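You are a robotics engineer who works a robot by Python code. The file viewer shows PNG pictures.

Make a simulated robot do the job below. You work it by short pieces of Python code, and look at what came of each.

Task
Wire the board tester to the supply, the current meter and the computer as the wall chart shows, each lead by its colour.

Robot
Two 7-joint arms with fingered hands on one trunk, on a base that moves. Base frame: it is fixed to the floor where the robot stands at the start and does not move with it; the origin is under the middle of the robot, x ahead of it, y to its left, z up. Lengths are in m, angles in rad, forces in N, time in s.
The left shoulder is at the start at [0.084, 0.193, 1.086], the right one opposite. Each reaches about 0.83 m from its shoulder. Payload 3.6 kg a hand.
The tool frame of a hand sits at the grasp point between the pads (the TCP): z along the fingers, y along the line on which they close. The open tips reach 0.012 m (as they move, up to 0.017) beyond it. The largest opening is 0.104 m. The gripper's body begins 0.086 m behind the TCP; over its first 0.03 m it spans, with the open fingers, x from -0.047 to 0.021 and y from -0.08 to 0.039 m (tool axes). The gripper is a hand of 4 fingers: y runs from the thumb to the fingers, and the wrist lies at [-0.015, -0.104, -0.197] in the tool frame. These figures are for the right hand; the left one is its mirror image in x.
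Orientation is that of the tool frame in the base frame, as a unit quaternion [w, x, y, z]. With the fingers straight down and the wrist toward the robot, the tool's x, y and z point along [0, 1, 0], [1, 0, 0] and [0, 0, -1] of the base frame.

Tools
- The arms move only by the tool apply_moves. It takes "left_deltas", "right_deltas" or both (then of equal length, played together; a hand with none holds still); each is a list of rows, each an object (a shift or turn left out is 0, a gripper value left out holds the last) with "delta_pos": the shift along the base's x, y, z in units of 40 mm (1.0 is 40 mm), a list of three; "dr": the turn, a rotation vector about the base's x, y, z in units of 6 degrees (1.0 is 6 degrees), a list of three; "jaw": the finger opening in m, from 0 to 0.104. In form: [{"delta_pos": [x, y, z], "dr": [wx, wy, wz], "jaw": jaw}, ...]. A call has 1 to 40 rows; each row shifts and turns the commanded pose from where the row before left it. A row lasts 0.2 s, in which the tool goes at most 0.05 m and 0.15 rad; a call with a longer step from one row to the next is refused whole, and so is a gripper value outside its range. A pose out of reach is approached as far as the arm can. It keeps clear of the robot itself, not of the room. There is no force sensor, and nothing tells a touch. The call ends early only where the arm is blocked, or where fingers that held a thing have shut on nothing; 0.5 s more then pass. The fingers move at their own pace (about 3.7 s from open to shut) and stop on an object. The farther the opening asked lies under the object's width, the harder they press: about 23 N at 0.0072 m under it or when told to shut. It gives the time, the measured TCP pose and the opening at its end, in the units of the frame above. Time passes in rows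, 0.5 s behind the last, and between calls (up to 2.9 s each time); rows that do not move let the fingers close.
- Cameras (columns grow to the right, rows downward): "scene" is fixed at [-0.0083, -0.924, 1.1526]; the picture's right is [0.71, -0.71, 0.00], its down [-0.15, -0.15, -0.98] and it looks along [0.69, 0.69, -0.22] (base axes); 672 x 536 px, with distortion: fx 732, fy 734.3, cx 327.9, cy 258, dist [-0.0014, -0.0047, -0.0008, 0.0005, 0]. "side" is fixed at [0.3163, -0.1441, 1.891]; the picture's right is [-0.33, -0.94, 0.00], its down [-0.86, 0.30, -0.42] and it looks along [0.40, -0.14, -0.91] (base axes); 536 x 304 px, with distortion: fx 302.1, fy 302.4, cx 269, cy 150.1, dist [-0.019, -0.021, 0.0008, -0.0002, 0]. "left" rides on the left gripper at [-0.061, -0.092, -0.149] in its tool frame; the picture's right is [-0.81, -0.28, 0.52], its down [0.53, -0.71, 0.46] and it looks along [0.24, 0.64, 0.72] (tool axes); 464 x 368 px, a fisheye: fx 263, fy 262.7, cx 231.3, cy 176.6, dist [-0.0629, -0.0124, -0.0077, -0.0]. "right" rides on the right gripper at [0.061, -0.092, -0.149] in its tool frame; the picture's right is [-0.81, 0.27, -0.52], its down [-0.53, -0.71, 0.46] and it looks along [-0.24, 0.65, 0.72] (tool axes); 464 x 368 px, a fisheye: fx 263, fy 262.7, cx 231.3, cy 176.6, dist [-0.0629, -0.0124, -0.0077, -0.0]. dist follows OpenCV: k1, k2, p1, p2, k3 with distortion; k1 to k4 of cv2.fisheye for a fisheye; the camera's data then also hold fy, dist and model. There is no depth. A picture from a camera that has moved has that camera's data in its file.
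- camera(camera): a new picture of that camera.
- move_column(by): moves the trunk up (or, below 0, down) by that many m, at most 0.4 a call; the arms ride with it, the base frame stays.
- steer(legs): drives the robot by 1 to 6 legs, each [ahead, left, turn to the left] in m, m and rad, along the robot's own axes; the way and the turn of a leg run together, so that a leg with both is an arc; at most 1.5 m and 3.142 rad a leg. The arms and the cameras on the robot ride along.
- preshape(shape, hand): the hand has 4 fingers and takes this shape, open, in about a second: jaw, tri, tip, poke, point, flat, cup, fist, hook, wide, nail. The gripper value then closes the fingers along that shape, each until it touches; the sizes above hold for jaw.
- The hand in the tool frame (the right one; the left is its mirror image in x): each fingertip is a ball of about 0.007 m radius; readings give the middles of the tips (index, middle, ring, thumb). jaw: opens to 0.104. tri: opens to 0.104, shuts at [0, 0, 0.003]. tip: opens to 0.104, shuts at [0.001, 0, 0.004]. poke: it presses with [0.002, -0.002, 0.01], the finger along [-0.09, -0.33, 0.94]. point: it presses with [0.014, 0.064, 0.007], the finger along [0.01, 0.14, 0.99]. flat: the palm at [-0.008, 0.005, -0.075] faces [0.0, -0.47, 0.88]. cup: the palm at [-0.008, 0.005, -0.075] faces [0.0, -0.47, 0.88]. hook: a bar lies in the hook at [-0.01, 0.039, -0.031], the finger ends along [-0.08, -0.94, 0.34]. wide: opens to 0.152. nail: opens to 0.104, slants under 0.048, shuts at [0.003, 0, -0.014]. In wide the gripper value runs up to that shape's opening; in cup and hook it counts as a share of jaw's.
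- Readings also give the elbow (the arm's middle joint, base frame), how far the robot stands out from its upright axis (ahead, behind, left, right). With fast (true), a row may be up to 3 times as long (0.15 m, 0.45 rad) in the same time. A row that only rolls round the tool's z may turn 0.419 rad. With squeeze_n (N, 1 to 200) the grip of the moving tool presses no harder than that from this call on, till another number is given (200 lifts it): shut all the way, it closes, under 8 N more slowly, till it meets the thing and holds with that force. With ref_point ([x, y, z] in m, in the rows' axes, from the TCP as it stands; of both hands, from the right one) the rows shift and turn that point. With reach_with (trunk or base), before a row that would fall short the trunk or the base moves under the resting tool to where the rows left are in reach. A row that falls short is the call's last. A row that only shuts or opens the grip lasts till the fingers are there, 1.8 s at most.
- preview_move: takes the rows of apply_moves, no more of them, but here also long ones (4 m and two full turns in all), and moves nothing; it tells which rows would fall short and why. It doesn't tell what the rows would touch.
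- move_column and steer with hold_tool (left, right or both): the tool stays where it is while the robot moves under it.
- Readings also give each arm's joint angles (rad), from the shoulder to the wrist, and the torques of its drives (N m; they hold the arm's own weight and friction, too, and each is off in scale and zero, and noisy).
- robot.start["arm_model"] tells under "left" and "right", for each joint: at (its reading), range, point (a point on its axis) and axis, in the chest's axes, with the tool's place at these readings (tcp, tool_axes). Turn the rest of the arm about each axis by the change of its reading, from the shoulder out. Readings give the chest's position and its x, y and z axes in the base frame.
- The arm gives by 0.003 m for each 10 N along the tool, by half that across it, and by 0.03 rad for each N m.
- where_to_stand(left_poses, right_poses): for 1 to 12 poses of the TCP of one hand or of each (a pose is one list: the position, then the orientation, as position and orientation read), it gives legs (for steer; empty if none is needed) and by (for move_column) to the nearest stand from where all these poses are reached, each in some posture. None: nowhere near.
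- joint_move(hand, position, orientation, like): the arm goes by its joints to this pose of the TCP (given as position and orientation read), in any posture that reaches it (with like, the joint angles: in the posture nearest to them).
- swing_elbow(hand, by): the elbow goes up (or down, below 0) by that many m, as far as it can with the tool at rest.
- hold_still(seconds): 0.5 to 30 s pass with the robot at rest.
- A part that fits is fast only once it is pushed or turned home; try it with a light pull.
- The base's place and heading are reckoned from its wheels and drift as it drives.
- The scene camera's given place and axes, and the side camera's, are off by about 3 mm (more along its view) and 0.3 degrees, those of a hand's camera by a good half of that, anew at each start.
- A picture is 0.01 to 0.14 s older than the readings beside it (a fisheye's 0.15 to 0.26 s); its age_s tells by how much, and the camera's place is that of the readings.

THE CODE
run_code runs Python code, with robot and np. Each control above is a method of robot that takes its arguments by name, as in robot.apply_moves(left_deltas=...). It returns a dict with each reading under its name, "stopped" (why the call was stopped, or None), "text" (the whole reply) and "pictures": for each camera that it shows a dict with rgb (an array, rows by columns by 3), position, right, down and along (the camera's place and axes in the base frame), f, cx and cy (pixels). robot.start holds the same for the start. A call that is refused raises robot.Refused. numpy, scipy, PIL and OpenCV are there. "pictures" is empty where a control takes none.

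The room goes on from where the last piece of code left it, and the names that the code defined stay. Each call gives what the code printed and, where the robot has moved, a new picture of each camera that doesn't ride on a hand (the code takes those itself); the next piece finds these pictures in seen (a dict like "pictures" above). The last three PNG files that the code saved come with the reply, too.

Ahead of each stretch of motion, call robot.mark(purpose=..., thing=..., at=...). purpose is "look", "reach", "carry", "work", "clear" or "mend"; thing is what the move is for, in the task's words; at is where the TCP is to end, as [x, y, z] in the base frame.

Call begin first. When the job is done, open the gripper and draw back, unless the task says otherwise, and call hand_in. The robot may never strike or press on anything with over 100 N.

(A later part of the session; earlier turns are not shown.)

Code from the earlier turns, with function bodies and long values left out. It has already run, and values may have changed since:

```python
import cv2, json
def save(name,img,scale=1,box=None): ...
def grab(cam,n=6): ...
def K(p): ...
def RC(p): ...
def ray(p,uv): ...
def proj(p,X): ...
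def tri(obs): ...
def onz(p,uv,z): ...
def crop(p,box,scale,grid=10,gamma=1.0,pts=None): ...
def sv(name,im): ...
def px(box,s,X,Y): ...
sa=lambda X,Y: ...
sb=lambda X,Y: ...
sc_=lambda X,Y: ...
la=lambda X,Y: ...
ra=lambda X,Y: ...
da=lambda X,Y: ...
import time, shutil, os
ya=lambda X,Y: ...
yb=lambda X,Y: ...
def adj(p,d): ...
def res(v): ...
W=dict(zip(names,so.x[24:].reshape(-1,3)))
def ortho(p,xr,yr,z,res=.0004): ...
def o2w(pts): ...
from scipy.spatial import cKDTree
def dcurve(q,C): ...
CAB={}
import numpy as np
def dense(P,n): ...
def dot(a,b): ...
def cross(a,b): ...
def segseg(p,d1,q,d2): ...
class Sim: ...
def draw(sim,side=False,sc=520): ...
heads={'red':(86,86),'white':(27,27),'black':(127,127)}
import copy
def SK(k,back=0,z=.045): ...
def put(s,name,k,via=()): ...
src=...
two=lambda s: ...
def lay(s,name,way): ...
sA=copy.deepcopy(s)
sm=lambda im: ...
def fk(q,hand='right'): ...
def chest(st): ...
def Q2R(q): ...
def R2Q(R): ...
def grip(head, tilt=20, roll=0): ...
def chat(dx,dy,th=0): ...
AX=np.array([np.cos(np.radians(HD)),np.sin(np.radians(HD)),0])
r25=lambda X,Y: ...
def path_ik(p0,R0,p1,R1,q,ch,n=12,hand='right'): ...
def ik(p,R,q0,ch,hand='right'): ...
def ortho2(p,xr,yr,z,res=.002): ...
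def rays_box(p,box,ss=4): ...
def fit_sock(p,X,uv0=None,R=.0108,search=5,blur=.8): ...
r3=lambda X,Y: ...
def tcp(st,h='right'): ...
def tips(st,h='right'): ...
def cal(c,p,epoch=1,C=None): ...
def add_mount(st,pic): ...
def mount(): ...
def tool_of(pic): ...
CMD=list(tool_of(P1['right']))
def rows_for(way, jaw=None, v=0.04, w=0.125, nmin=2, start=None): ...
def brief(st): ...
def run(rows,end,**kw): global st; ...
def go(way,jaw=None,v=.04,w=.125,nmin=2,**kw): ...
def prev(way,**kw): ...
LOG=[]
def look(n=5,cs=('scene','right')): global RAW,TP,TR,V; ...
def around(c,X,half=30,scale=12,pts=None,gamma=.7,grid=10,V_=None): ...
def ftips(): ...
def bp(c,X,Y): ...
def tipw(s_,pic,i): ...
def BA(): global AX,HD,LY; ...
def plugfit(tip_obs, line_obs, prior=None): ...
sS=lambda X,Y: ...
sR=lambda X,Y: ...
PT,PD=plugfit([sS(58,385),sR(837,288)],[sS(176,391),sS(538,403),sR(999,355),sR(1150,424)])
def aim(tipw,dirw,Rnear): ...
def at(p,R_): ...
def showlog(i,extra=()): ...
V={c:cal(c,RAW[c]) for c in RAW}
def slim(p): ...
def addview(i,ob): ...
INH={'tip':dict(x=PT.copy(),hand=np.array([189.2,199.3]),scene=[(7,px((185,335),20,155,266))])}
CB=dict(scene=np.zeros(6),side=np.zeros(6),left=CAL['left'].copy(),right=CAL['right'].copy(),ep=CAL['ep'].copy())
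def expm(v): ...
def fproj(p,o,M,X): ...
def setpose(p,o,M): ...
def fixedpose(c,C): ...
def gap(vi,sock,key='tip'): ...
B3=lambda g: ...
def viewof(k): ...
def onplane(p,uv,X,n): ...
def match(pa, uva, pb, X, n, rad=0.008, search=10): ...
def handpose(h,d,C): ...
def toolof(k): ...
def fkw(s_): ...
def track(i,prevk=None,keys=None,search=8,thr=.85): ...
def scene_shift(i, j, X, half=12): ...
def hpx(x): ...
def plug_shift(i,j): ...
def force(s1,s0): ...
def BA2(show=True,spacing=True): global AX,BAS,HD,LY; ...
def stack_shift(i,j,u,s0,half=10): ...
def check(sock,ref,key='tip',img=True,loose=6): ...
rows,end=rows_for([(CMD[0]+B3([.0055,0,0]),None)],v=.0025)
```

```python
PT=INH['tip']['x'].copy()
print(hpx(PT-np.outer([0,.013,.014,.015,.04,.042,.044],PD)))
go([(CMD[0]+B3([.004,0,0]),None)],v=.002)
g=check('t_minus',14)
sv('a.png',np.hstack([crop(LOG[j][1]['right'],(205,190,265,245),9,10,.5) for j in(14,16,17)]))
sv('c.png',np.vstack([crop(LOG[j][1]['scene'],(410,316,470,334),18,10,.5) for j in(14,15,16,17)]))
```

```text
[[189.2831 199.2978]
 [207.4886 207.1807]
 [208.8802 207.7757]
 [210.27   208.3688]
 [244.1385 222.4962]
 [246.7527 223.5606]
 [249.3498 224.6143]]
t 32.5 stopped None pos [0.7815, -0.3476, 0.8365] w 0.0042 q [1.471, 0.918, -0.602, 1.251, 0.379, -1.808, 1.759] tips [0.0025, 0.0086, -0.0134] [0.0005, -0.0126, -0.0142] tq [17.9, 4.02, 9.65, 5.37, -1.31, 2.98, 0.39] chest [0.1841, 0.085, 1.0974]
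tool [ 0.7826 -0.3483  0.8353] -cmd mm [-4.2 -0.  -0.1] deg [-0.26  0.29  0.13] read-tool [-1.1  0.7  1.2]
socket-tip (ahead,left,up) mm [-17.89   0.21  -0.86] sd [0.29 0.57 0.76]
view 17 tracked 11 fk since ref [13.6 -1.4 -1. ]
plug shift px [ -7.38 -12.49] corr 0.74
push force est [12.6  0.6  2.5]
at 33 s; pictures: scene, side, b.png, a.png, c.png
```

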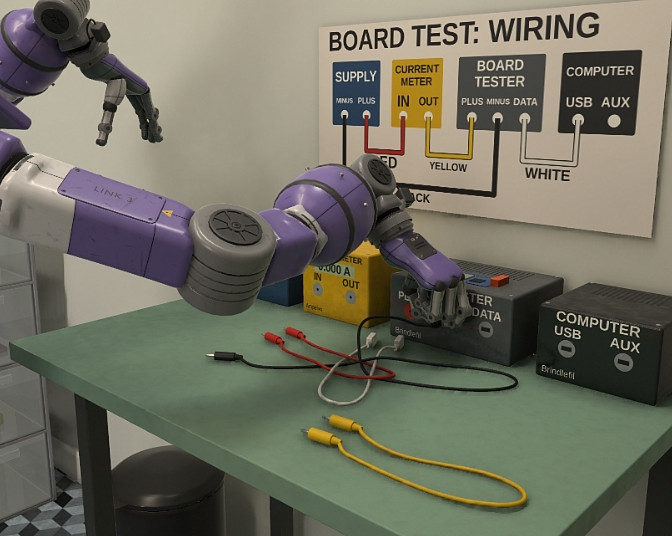

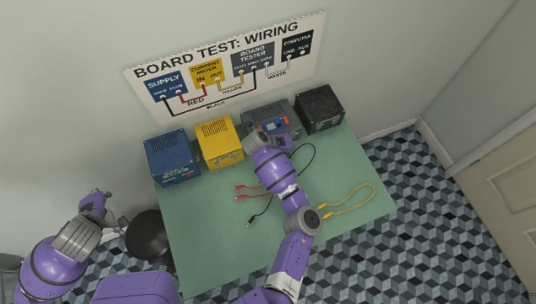

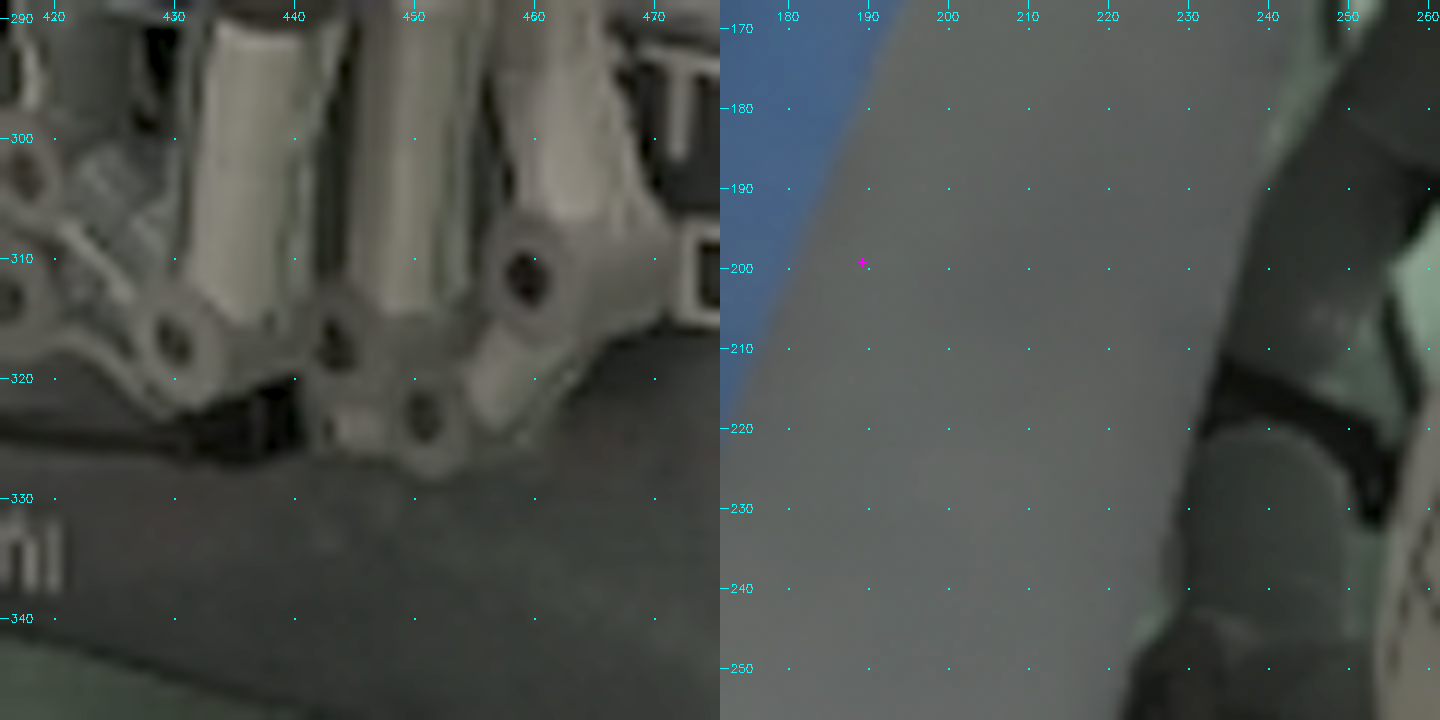

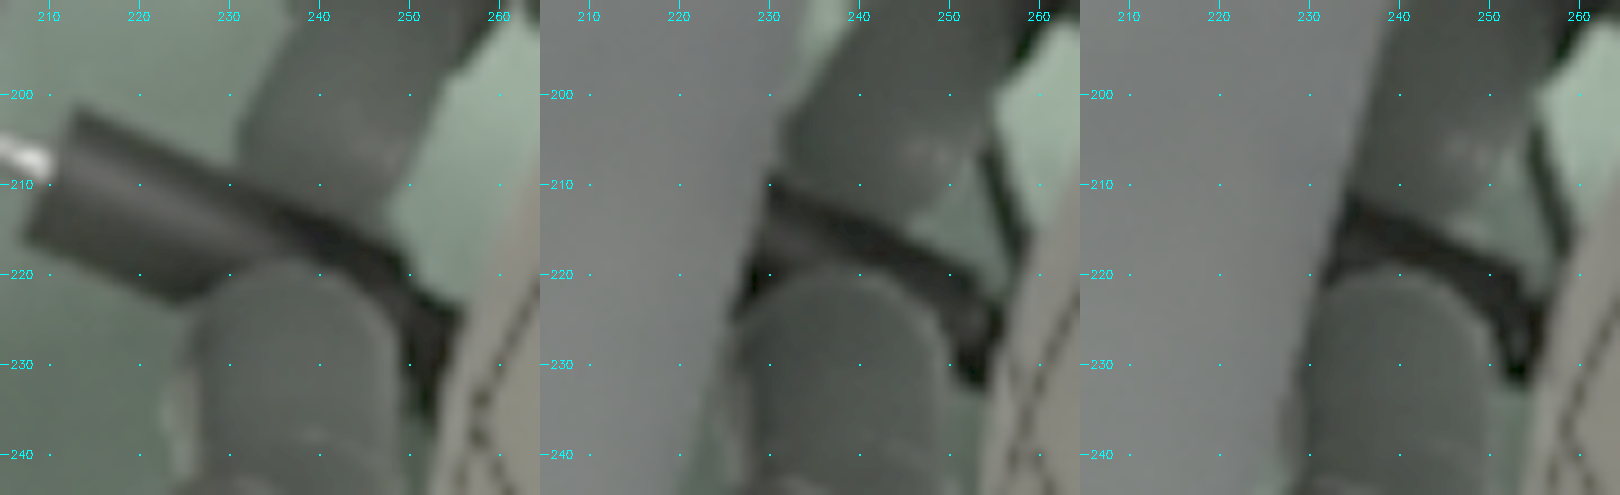

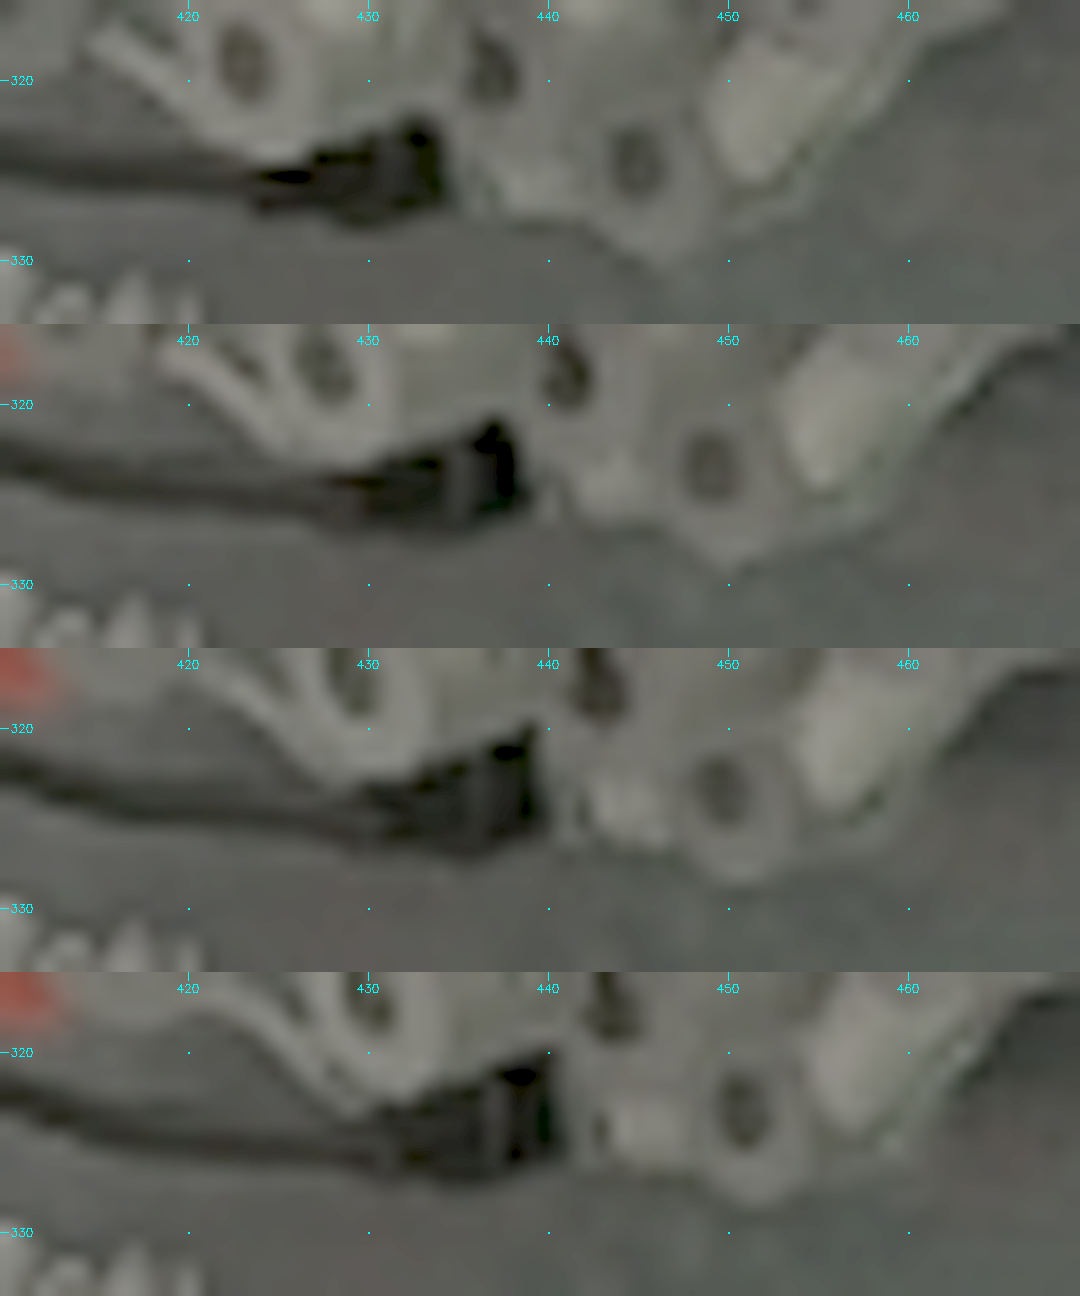

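```python
robot.mark(purpose='work',thing='light pull on black plug in tester MINUS',at=(CMD[0]+B3([-.008,0,0])).tolist())
go([(CMD[0]+B3([-.008,0,-.0003]),None)],v=.004)
g=check('t_minus',14,img=False)
sv('a.png',np.hstack([crop(LOG[j][1]['right'],(205,190,265,245),9,10,.5) for j in(14,17,18)]))
```

```text
t 33.6 stopped None pos [0.7795, -0.3468, 0.8339] w 0.0041 q [1.45, 0.932, -0.592, 1.285, 0.387, -1.815, 1.775] tips [0.0025, 0.0086, -0.0134] [0.0029, -0.0121, -0.0148] tq [13.94, 6.5, 8.11, 3.14, -0.9, -0.64, 0.03] chest [0.1853, 0.0858, 1.0984]
tool [ 0.7811 -0.3472  0.8338] -cmd mm [ 2.3  1.5 -1.3] deg [-0.19 -0.16  0.12] read-tool [-1.6  0.4  0.1]
socket-tip (ahead,left,up) mm [-16.03  -0.92  -0.8 ] sd [0.29 0.57 0.76]
view 18 tracked 11 fk since ref [10.8  0.4 -0.6]
plug shift px [ 2.   17.35] corr 0.53
push force est [-3.6  0.   2.2]
at 34 s; pictures: scene, side, a.png
```

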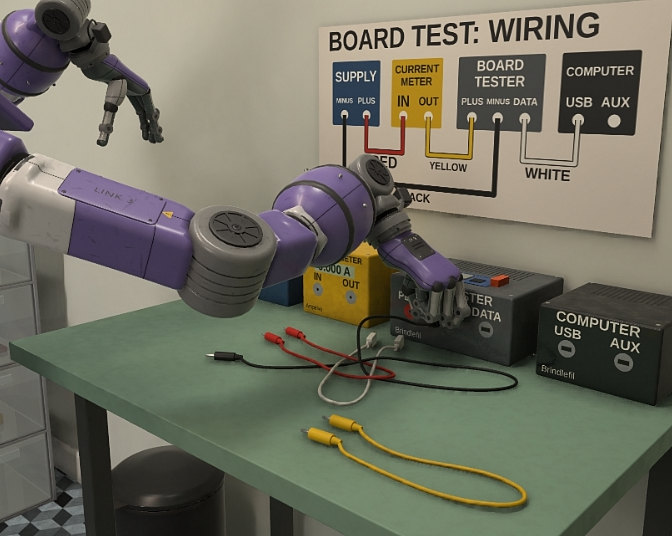

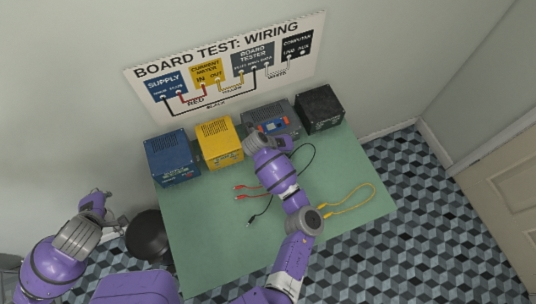

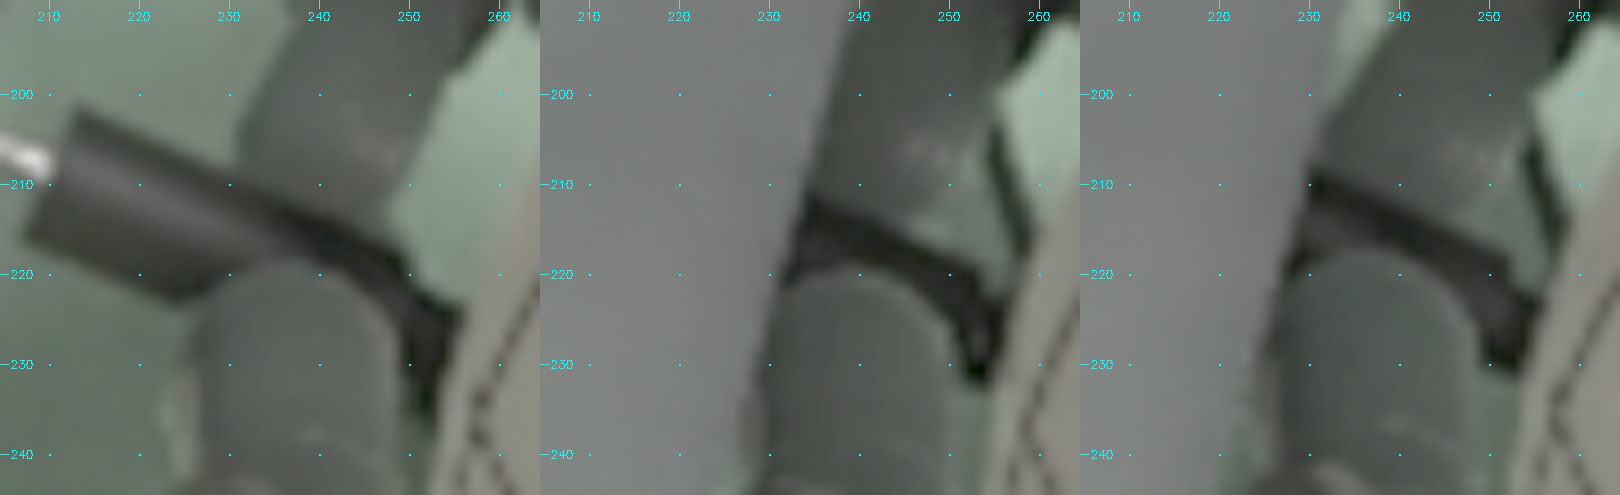

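```python
def along(view,uv,sock):
    o,d=ray(view,uv);t=np.linalg.lstsq(np.array([d,-AX]).T,W[sock]-o,rcond=None)[0];return -t[1]*1e3
for j,uv in((16,(253,219.7)),(17,(253.6,219.6)),(18,(252.1,218.1))): print(j,along(viewof(j),uv,'t_minus'))
print(9,along(viewof(9),(248.8,217.3),'t_minus')-along(viewof(9),(212.4,200.6),'t_minus'),along(viewof(9),(212.4,200.6),'t_minus')-along(viewof(9),(189,199),'t_minus'))
sv('a.png',np.hstack([crop(LOG[j][1]['right'],(240,208,262,230),18,2,.5) for j in(9,16,17,18)]))
sv('b.png',crop(V['right'],(0,0,464,368),3,20,.7))
sv('c.png',np.hstack([crop(viewof(8),(90,250,180,345),8,10,1),crop(viewof(9),(155,273,245,368),8,10,1)]))
```

```text
16 29.150110942442755
17 27.66290248647184
18 28.22416890106281
9 27.753940714629238 14.692698721915352
at 34 s; pictures: a.png, b.png, c.png
```

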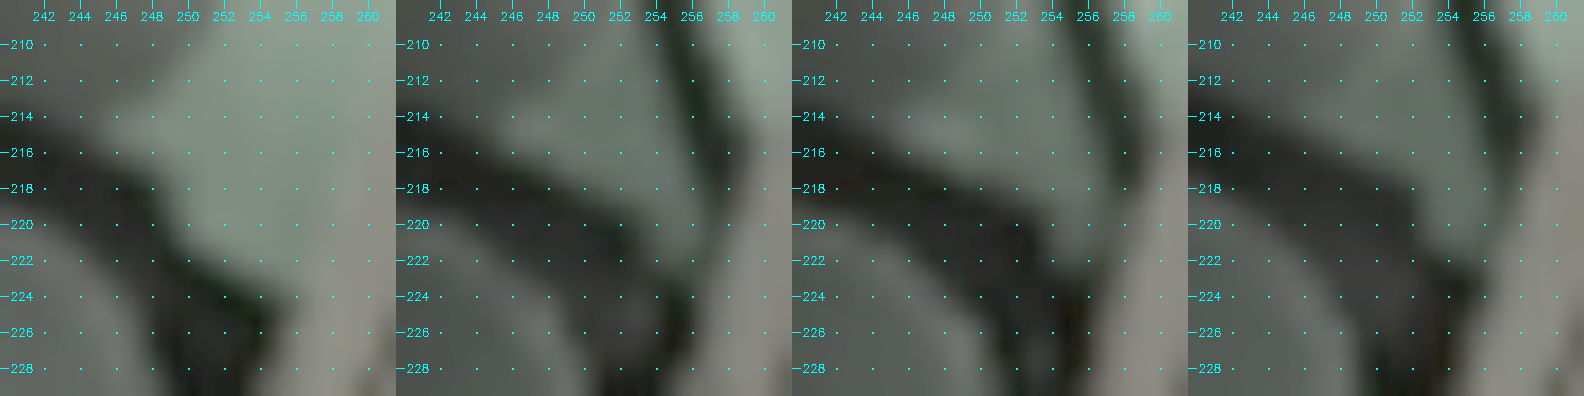

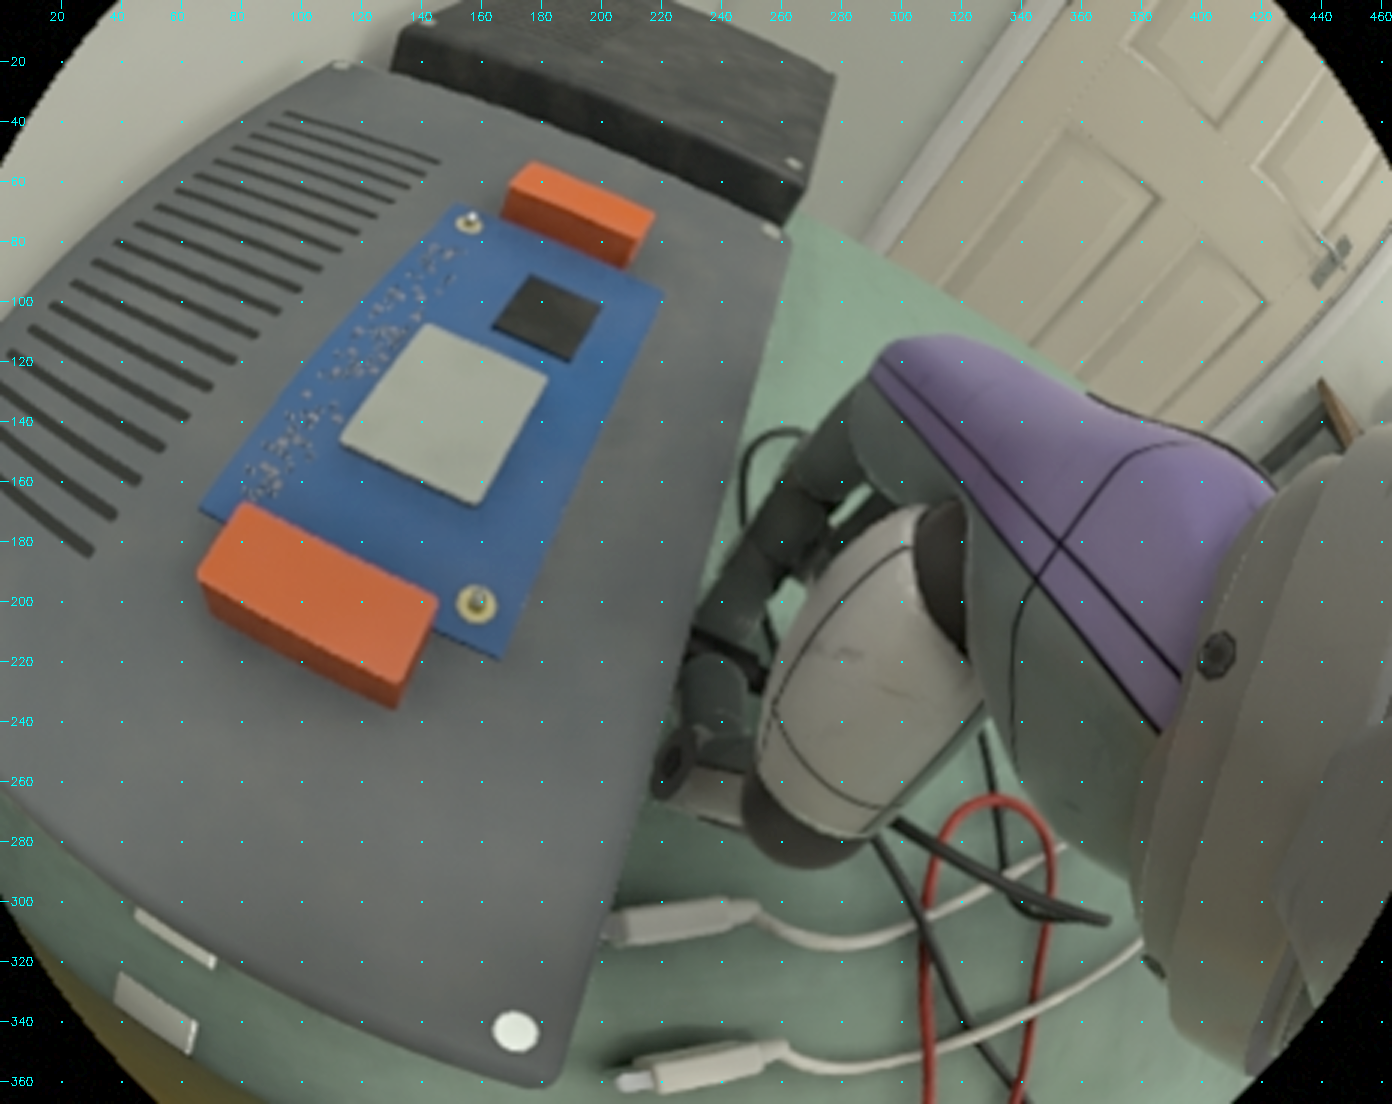

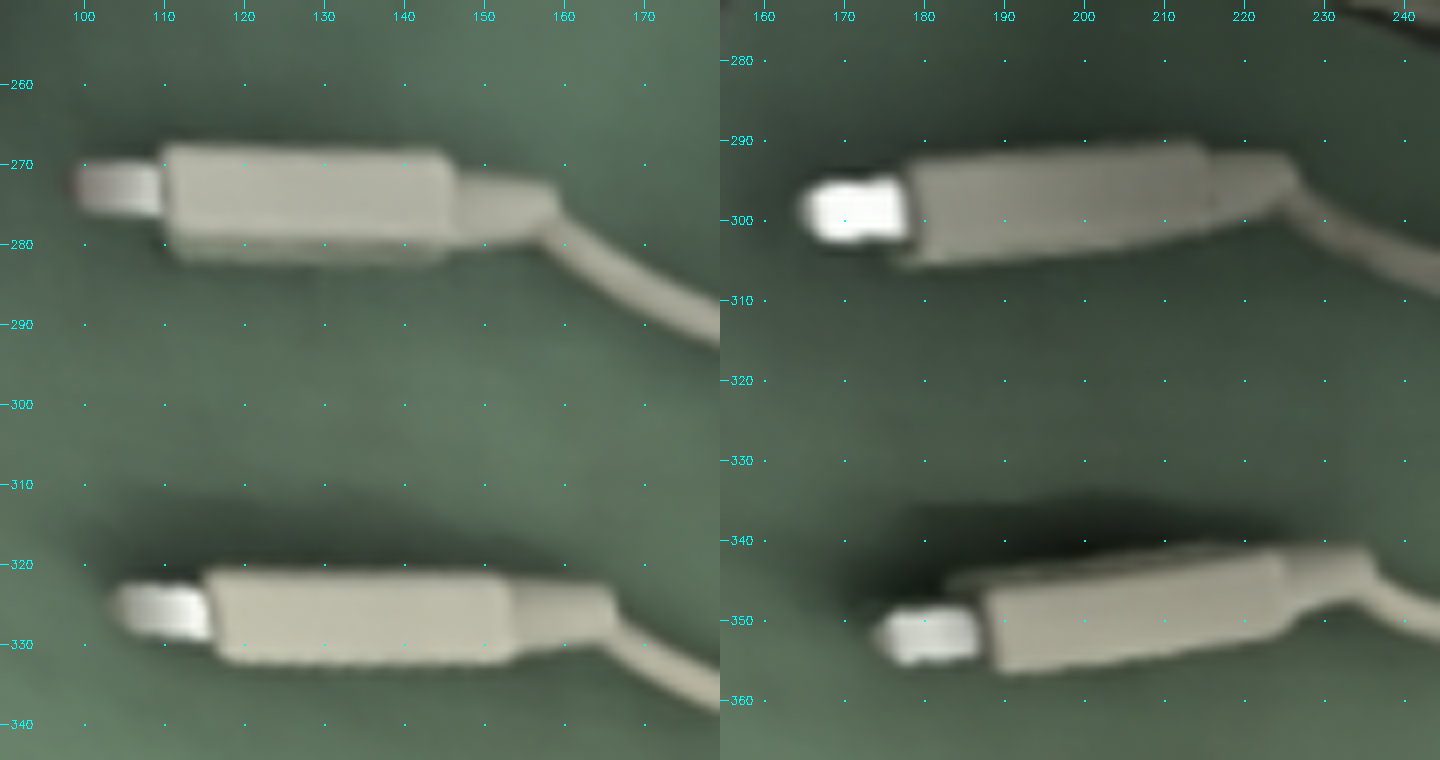

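```python
sc=setpose(RAW['scene'],*fixedpose('scene',CB));v8=viewof(8);v18=viewof(18)
sv('a.png',crop(sc,(300,305,440,410),10,10,.7))
for b in range(8):
    X=sA.X()[b];a_,e=sA.rng['black'];print(sA.pars[b],np.round(X[e-10:e,2]*1e3))
# white cord height along w1: from hand view 8 against the scene view
wp=[(501,985),(540,1010),(600,1023),(683,1022),(755,1014),(835,998),(900,979),(980,948),(1025,905)]
cs=dense(np.array([px((300,340),14,*u) for u in [(930,75),(850,118),(760,180),(660,250),(560,315),(500,368),(455,412),(410,485),(340,585),(280,690)]]))
for u in wp:
    zs=np.linspace(.798,.82,221);Q=np.array([onz(v8,r3(*u),z) for z in zs]);e=abs(dcurve(proj(sc,Q),cs));print(Q[e.argmin()])
print(W['k2_tip'],W['r1_tip'],W['r1_end'],W['r2_tip'],W['r2_end'])
```

```text
[0.4   0.025 0.02  0.008] [ 2.  2.  2.  6. 10.  9. 11. 26. 45. 45.]
[0.4   0.04  0.02  0.004] [ 2.  2.  4.  8.  7.  7. 14. 28. 45. 45.]
[0.4   0.03  0.05  0.008] [ 2.  2.  2.  7. 16. 18. 23. 32. 45. 45.]
[0.4   0.05  0.04  0.015] [ 2.  2.  3.  8. 13. 19. 26. 35. 45. 45.]
[0.9   0.025 0.02  0.008] [ 2.  2.  2.  5.  9.  8. 14. 27. 45. 45.]
[0.9   0.04  0.02  0.004] [ 2.  2.  3.  8.  7.  9. 16. 30. 45. 45.]
[0.9   0.03  0.05  0.008] [ 2.  2.  2.  7. 15. 17. 23. 31. 45. 45.]
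[0.9   0.05  0.04  0.015] [ 2.  2.  3.  7. 13. 20. 27. 36. 45. 45.]
Traceback (most recent call last):
  File "code50", line 7, in <module>
    cs=dense(np.array([px((300,340),14,*u) for u in [(930,75),(850,118),(760,180),(660,250),(560,315),(500,368),(455,412),(410,485),(340,585),(280,690)]]))
TypeError: dense() missing 1 required positional argument: 'n'
at 34 s; pictures: a.png
```

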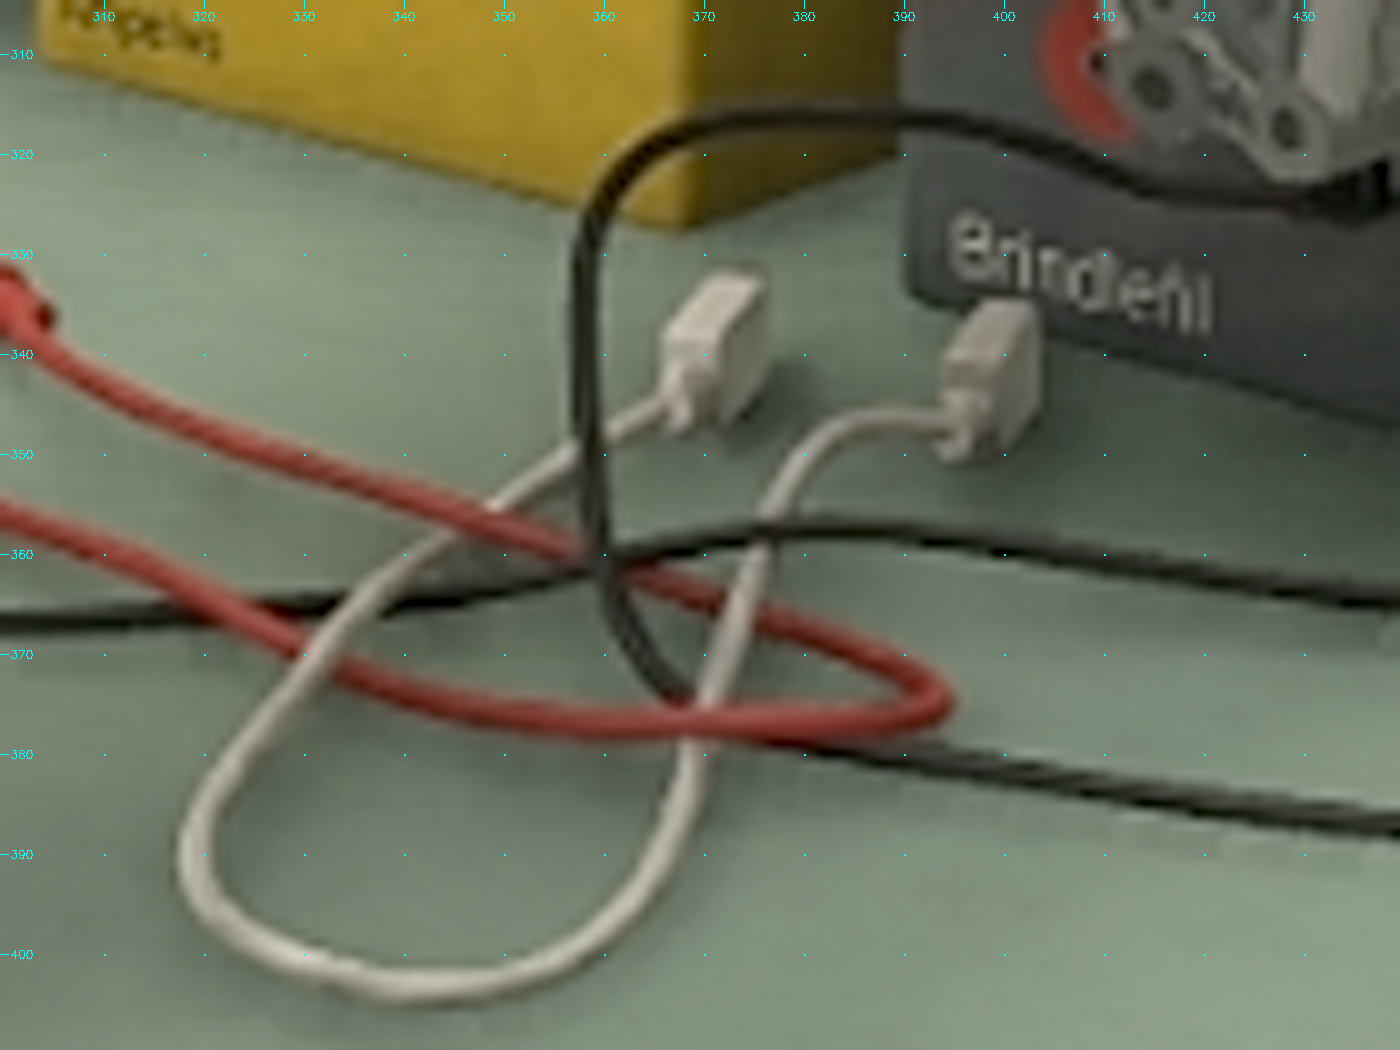

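```python
s10=lambda X,Y:px((300,305),10,X,Y)
cs=dense(np.array([s10(*u) for u in [(668,403),(600,441),(520,493),(450,540),(390,582),(345,622),(310,668),(260,735),(215,800),(192,860),(215,925),(290,965),(420,985)]]),600)
for u in wp:
    zs=np.linspace(.798,.83,321);Q=np.array([onz(v8,r3(*u),z) for z in zs]);e=abs(dcurve(proj(sc,Q),cs));print(Q[e.argmin()])
arc=dense(np.array([s10(*u) for u in [(1300,203),(1200,195),(1100,175),(1000,135),(900,120),(780,120),(680,138),(620,180),(588,260),(585,400),(598,550),(630,645),(690,705)]]),600)
for u in [(890,828),(950,862),(1010,889),(1070,910),(1105,920)]:
    zs=np.linspace(.84,.9,321);Q=np.array([onz(v18,r3(*u),z) for z in zs]);e=cKDTree(arc).query(proj(sc,Q))[0];print('arc',Q[e.argmin()],e.min().round(1))
pars2=[(.7,Lg,Lf,.008) for Lg in(.03,.05,.07,.09) for Lf in(.03,.07,.10,.14)]
s=Sim(CAB,heads,pars2);s.wait(.4)
s.move('k2',[(None,None,.036,None),(.574,-.276,.128,85),(.641,-.373,.143,30),(.692,-.349,.06,3),SK('t_minus')]);s.wait(.3)
def overlay(s,view,box,scale=3,cols=4):
    ims=[]
    for b in range(s.B):
        im=crop(view,box,scale,0,.7)
        for k,(a_,e) in s.rng.items():
            u=(proj(view,s.X()[b,a_:e]+[.001,.003,.8015])-box[:2]+.5)*scale;cv2.polylines(im,[u.astype(np.int32)],False,{'red':(255,0,255),'white':(0,255,255),'black':(0,0,255)}[k],1)
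        cv2.putText(im,str(s.pars[b]),(2,12),0,.4,(255,255,0),1);ims.append(im)
    return np.vstack([np.hstack(ims[i:i+cols]) for i in range(0,len(ims),cols)])
sv('a.png',overlay(s,sc,(290,300,440,410),3))
```

```text
[ 0.7189 -0.2671  0.8089]
[ 0.707  -0.2646  0.8052]
[ 0.6907 -0.2667  0.8032]
[ 0.6693 -0.274   0.804 ]
[ 0.6501 -0.2818  0.8054]
[ 0.6256 -0.2927  0.8046]
[ 0.6018 -0.3043  0.8019]
[ 0.5724 -0.3207  0.8047]
[ 0.5583 -0.339   0.8098]
arc [ 0.7329 -0.318   0.8561] 0.1
arc [ 0.7183 -0.3129  0.8606] 0.1
arc [ 0.7016 -0.3095  0.8638] 0.1
arc [ 0.682  -0.3075  0.8661] 0.0
arc [ 0.6579 -0.3106  0.8582] 0.0
at 34 s; pictures: a.png
```

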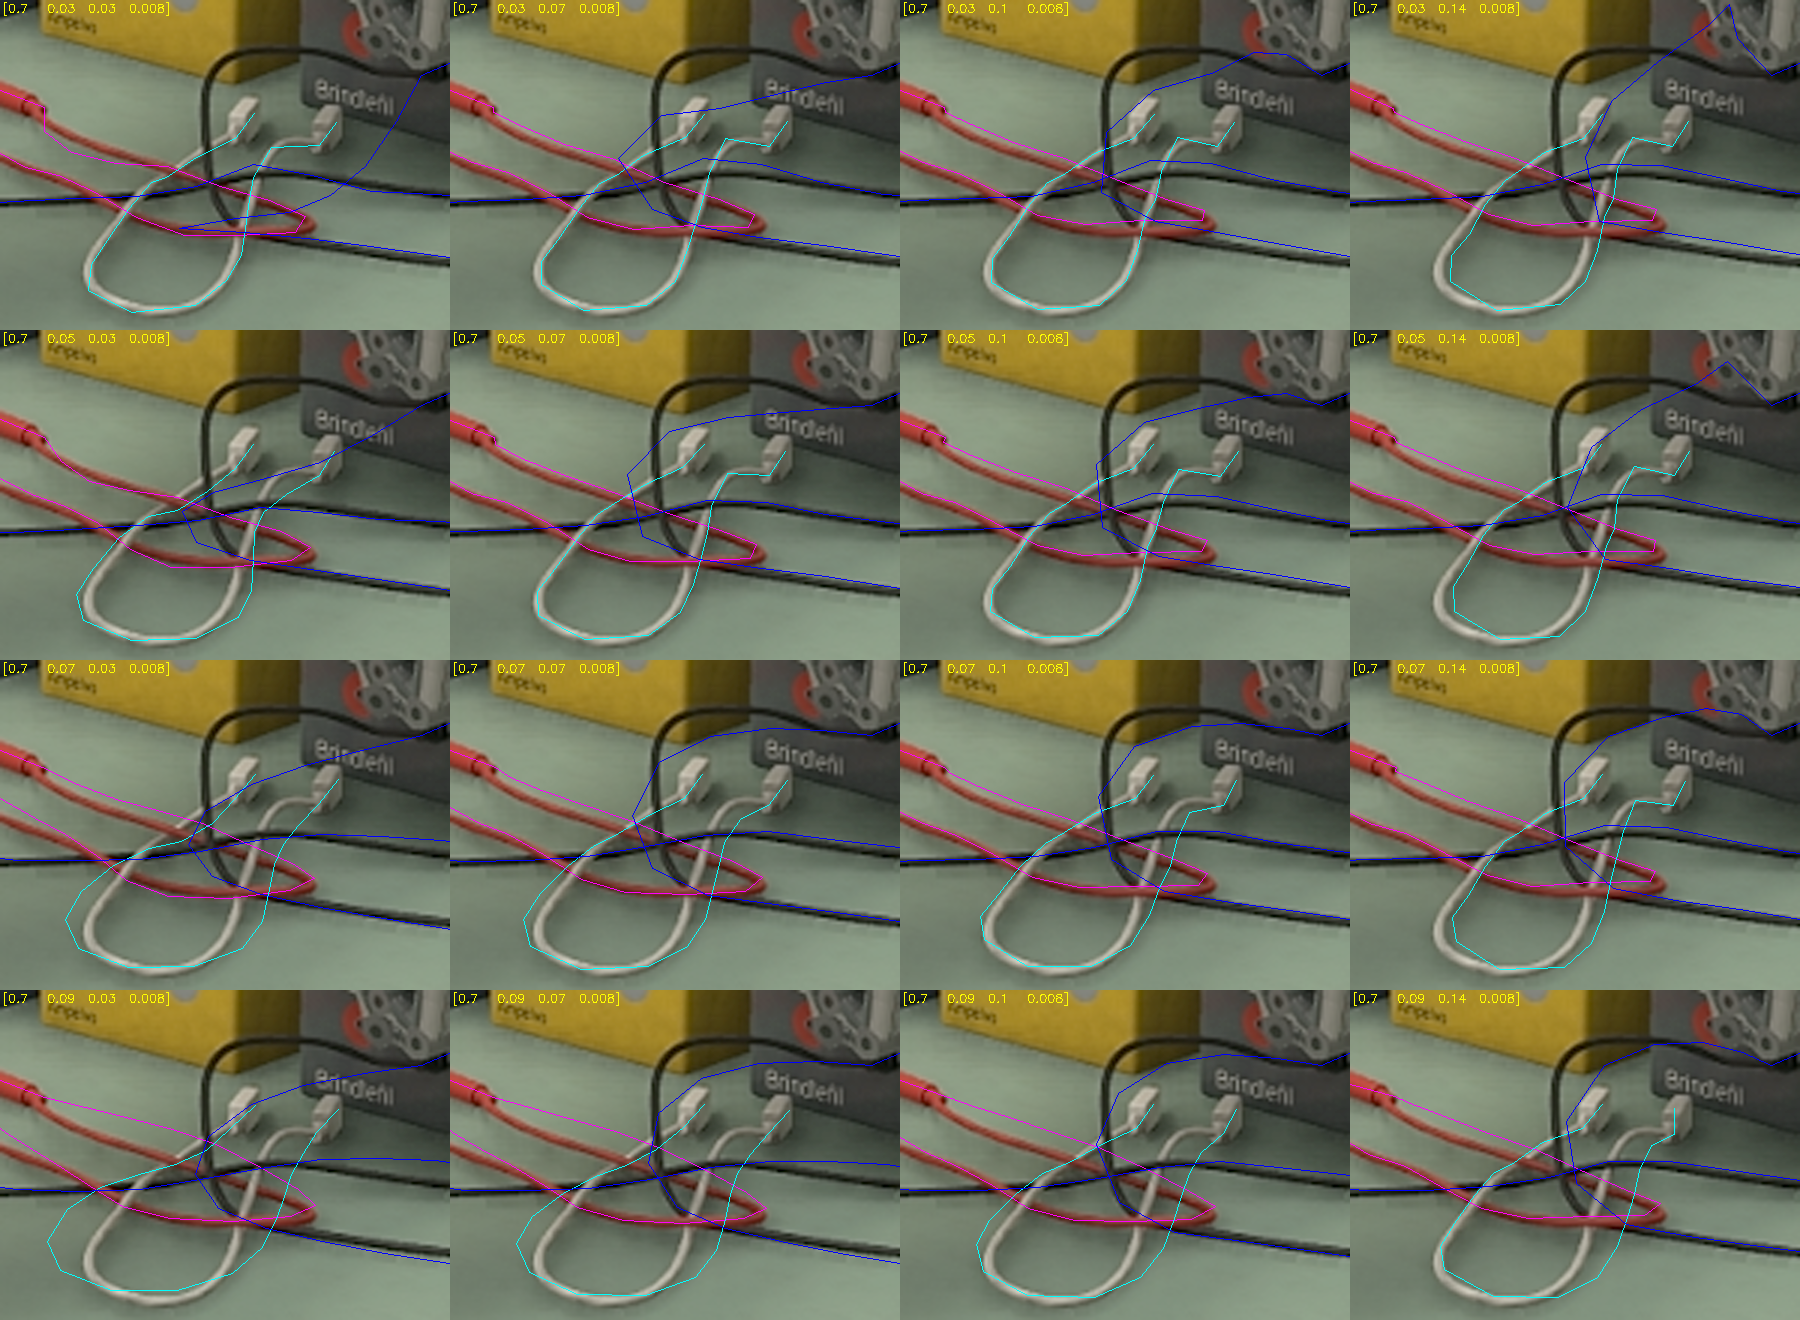

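```python
src2=src.replace("s.fix={};","s.fix={};s.u=None;s.hold=set();s.rest=pars[jb,4]>0;")
src2=src2.replace("""        M=s.M+c*(s.kb*np.arctan2(sn,dot(t[j],t[j+1]))/sn)[:,None]+dom*1e-5
        tq=np.zeros_like(t);tq[j]+=M;tq[j+1]-=M;""","""        first=s.u is None
        if first: s.u=np.tile([0,0,1.],(len(t),1))
        s.u-=dot(s.u,t)[:,None]*t;s.u/=np.sqrt(dot(s.u,s.u))[:,None];bn=cross(t,s.u);Fm=np.stack([t,s.u,bn],2)
        if first: s.R0=Fm[j].transpose(0,2,1)@Fm[j+1]
        Dv=Fm[j+1]@(Fm[j]@s.R0).transpose(0,2,1);av=.5*np.stack([Dv[:,2,1]-Dv[:,1,2],Dv[:,0,2]-Dv[:,2,0],Dv[:,1,0]-Dv[:,0,1]],1)
        sa=np.sqrt(dot(av,av))+1e-9;av*=(np.arctan2(sa,.5*(Dv[:,0,0]+Dv[:,1,1]+Dv[:,2,2]-1))/sa)[:,None]
        M=s.M+s.kb[:,None]*np.where(s.rest[:,None],av,c*(np.arctan2(sn,dot(t[j],t[j+1]))/sn)[:,None])+dom*2e-5
        tq=np.zeros_like(t);tq[j]+=M;tq[j+1]-=M
        fr=np.ones(s.n);fr[list(s.fix)]=0;fr=np.tile(fr,s.B);s.u+=bn*(dot(tq,t)*dt/3e-5*np.maximum(fr[a],fr[b]))[:,None]
        """).replace("s.kb[pj]*=.3","s.kb[pj]*=.7")
exec(src2)
pars3=[(mu,Lg,Lf,pm,rest) for mu,pm in((.4,.012),(.8,.006)) for (Lg,Lf,rest) in[(.07,.02,1),(.1,.02,1),(.06,.07,1),(.06,.11,0)]]
t0=time.time();b3=Sim(CAB,heads,pars3);b3.wait(.3)
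b3.move('k2',[(None,None,.036,None),(.574,-.276,.128,85),(.641,-.373,.143,30),(.692,-.349,.06,3),SK('t_minus')]);b3.wait(.3)
sv('a.png',overlay(b3,sc,(290,300,440,410),2.6))
s=copy.deepcopy(b3)
lay(s,'r1',[(.67,-.27,.11,100),(.62,-.33,.08,130),(.60,-.345,.007,160)]);A=draw(s);sT=copy.deepcopy(s)
s.move('w1',[(None,None,.04,None),(.68,-.2,.08,40),(.58,-.2,.1,60),(.48,-.27,.12,80),(.42,-.42,.16,80)]);B=draw(s)
s.move('w1',[(.40,-.50,.28,80),(.5,-.48,.52,80)]);s.wait(.3)
sv('b.png',sm(np.vstack([A,B])));sv('c.png',sm(two(s)));print(time.time()-t0)
```

```text
33.67949891090393
at 34 s; pictures: a.png, b.png, c.png
```

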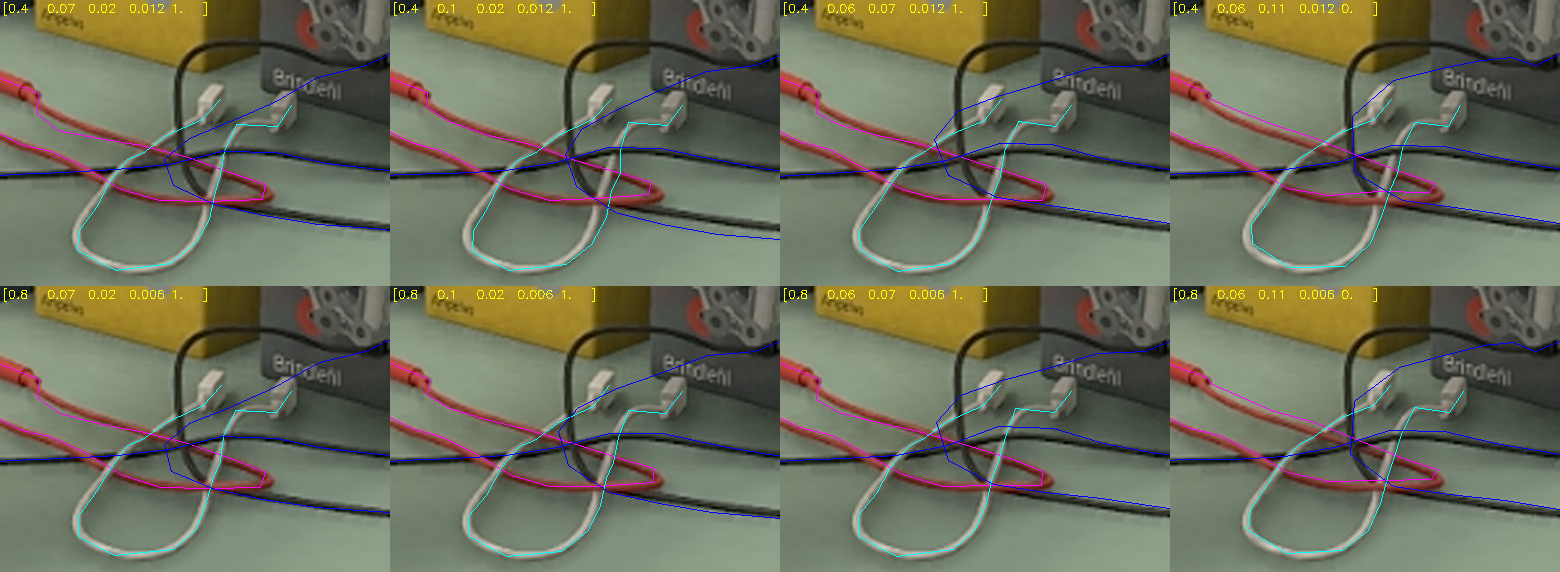

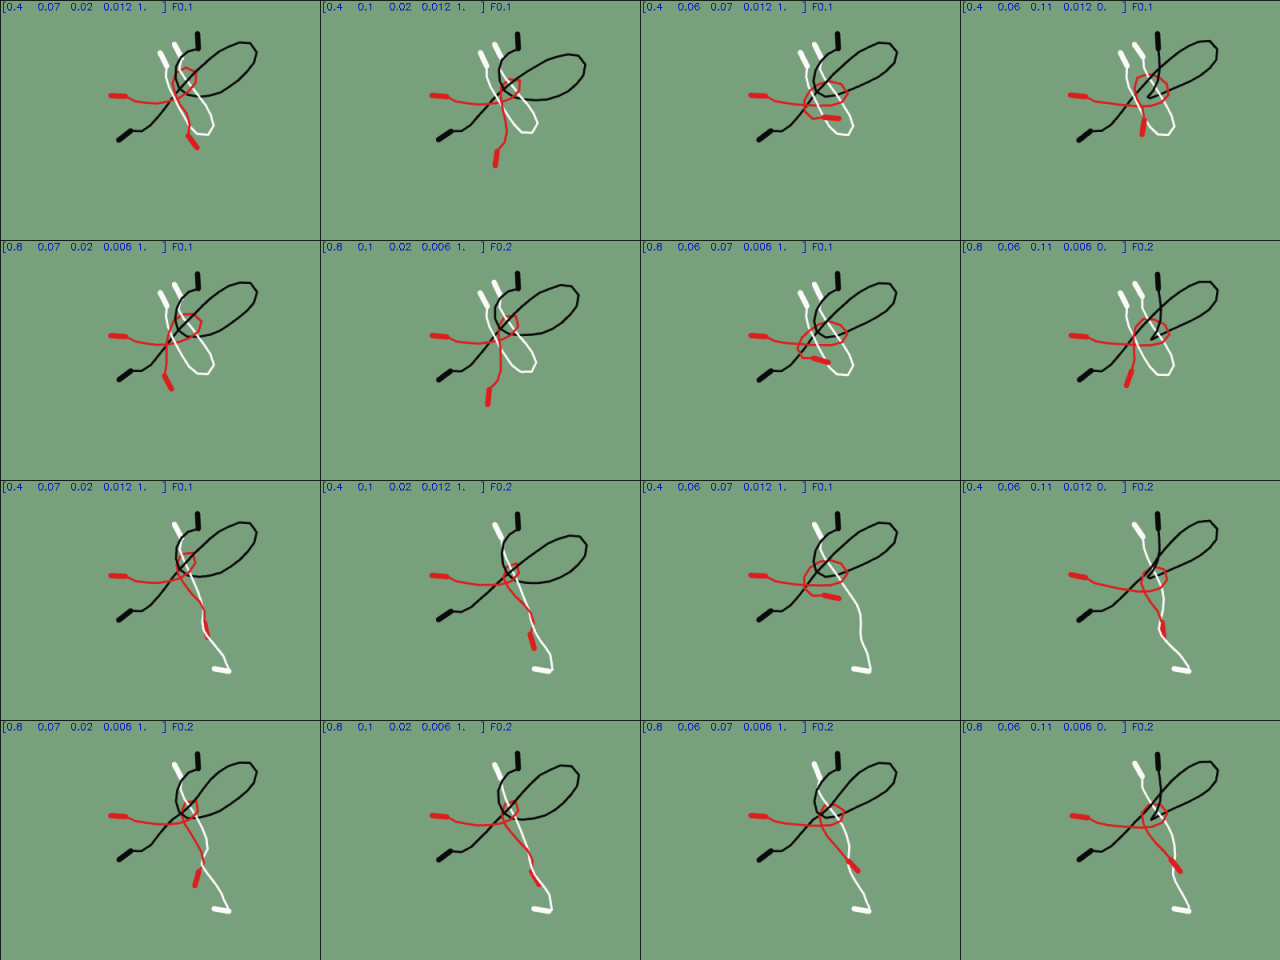

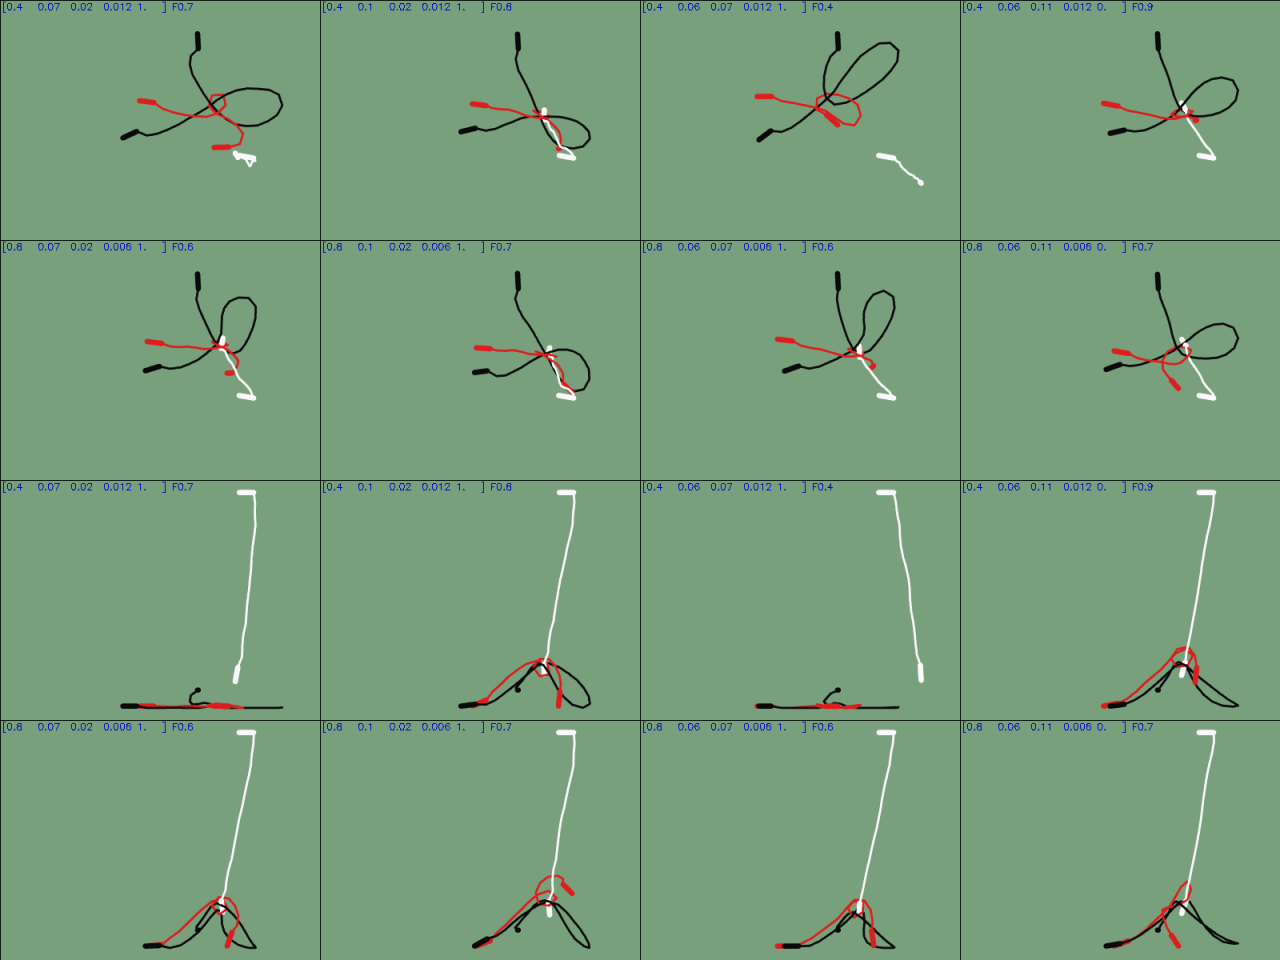

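```python
pars3=[(mu,Lg,Lf,pm,rest) for mu,pm in((.4,.012),(.8,.008)) for (Lg,Lf,rest) in[(.1,.03,1),(.08,.11,1),(.06,.10,0),(.085,.13,0)]]
t0=time.time();b3=Sim(CAB,heads,pars3);b3.wait(.3)
b3.move('k2',[(None,None,.036,None),(.574,-.276,.128,85),(.641,-.373,.143,30),(.692,-.349,.06,3),SK('t_minus')]);b3.wait(.3)
s=copy.deepcopy(b3)
lay(s,'r2',[(.60,-.27,.10,90),(.57,-.40,.11,60),(.60,-.53,.08,20),(.62,-.57,.007,0)]);A=draw(s);sT=copy.deepcopy(s)
s.move('r1',[(None,None,.06,None),(.69,-.16,.12,80),(.69,-.05,.2,60)]);B=draw(s)
s.move('r1',[(.68,.05,.3,60),(.66,.0,.5,60)]);s.wait(.3)
sv('b.png',sm(np.vstack([A,B])));sv('c.png',sm(two(s)));print(time.time()-t0)
```

```text
28.171001434326172
at 34 s; pictures: b.png, c.png
```

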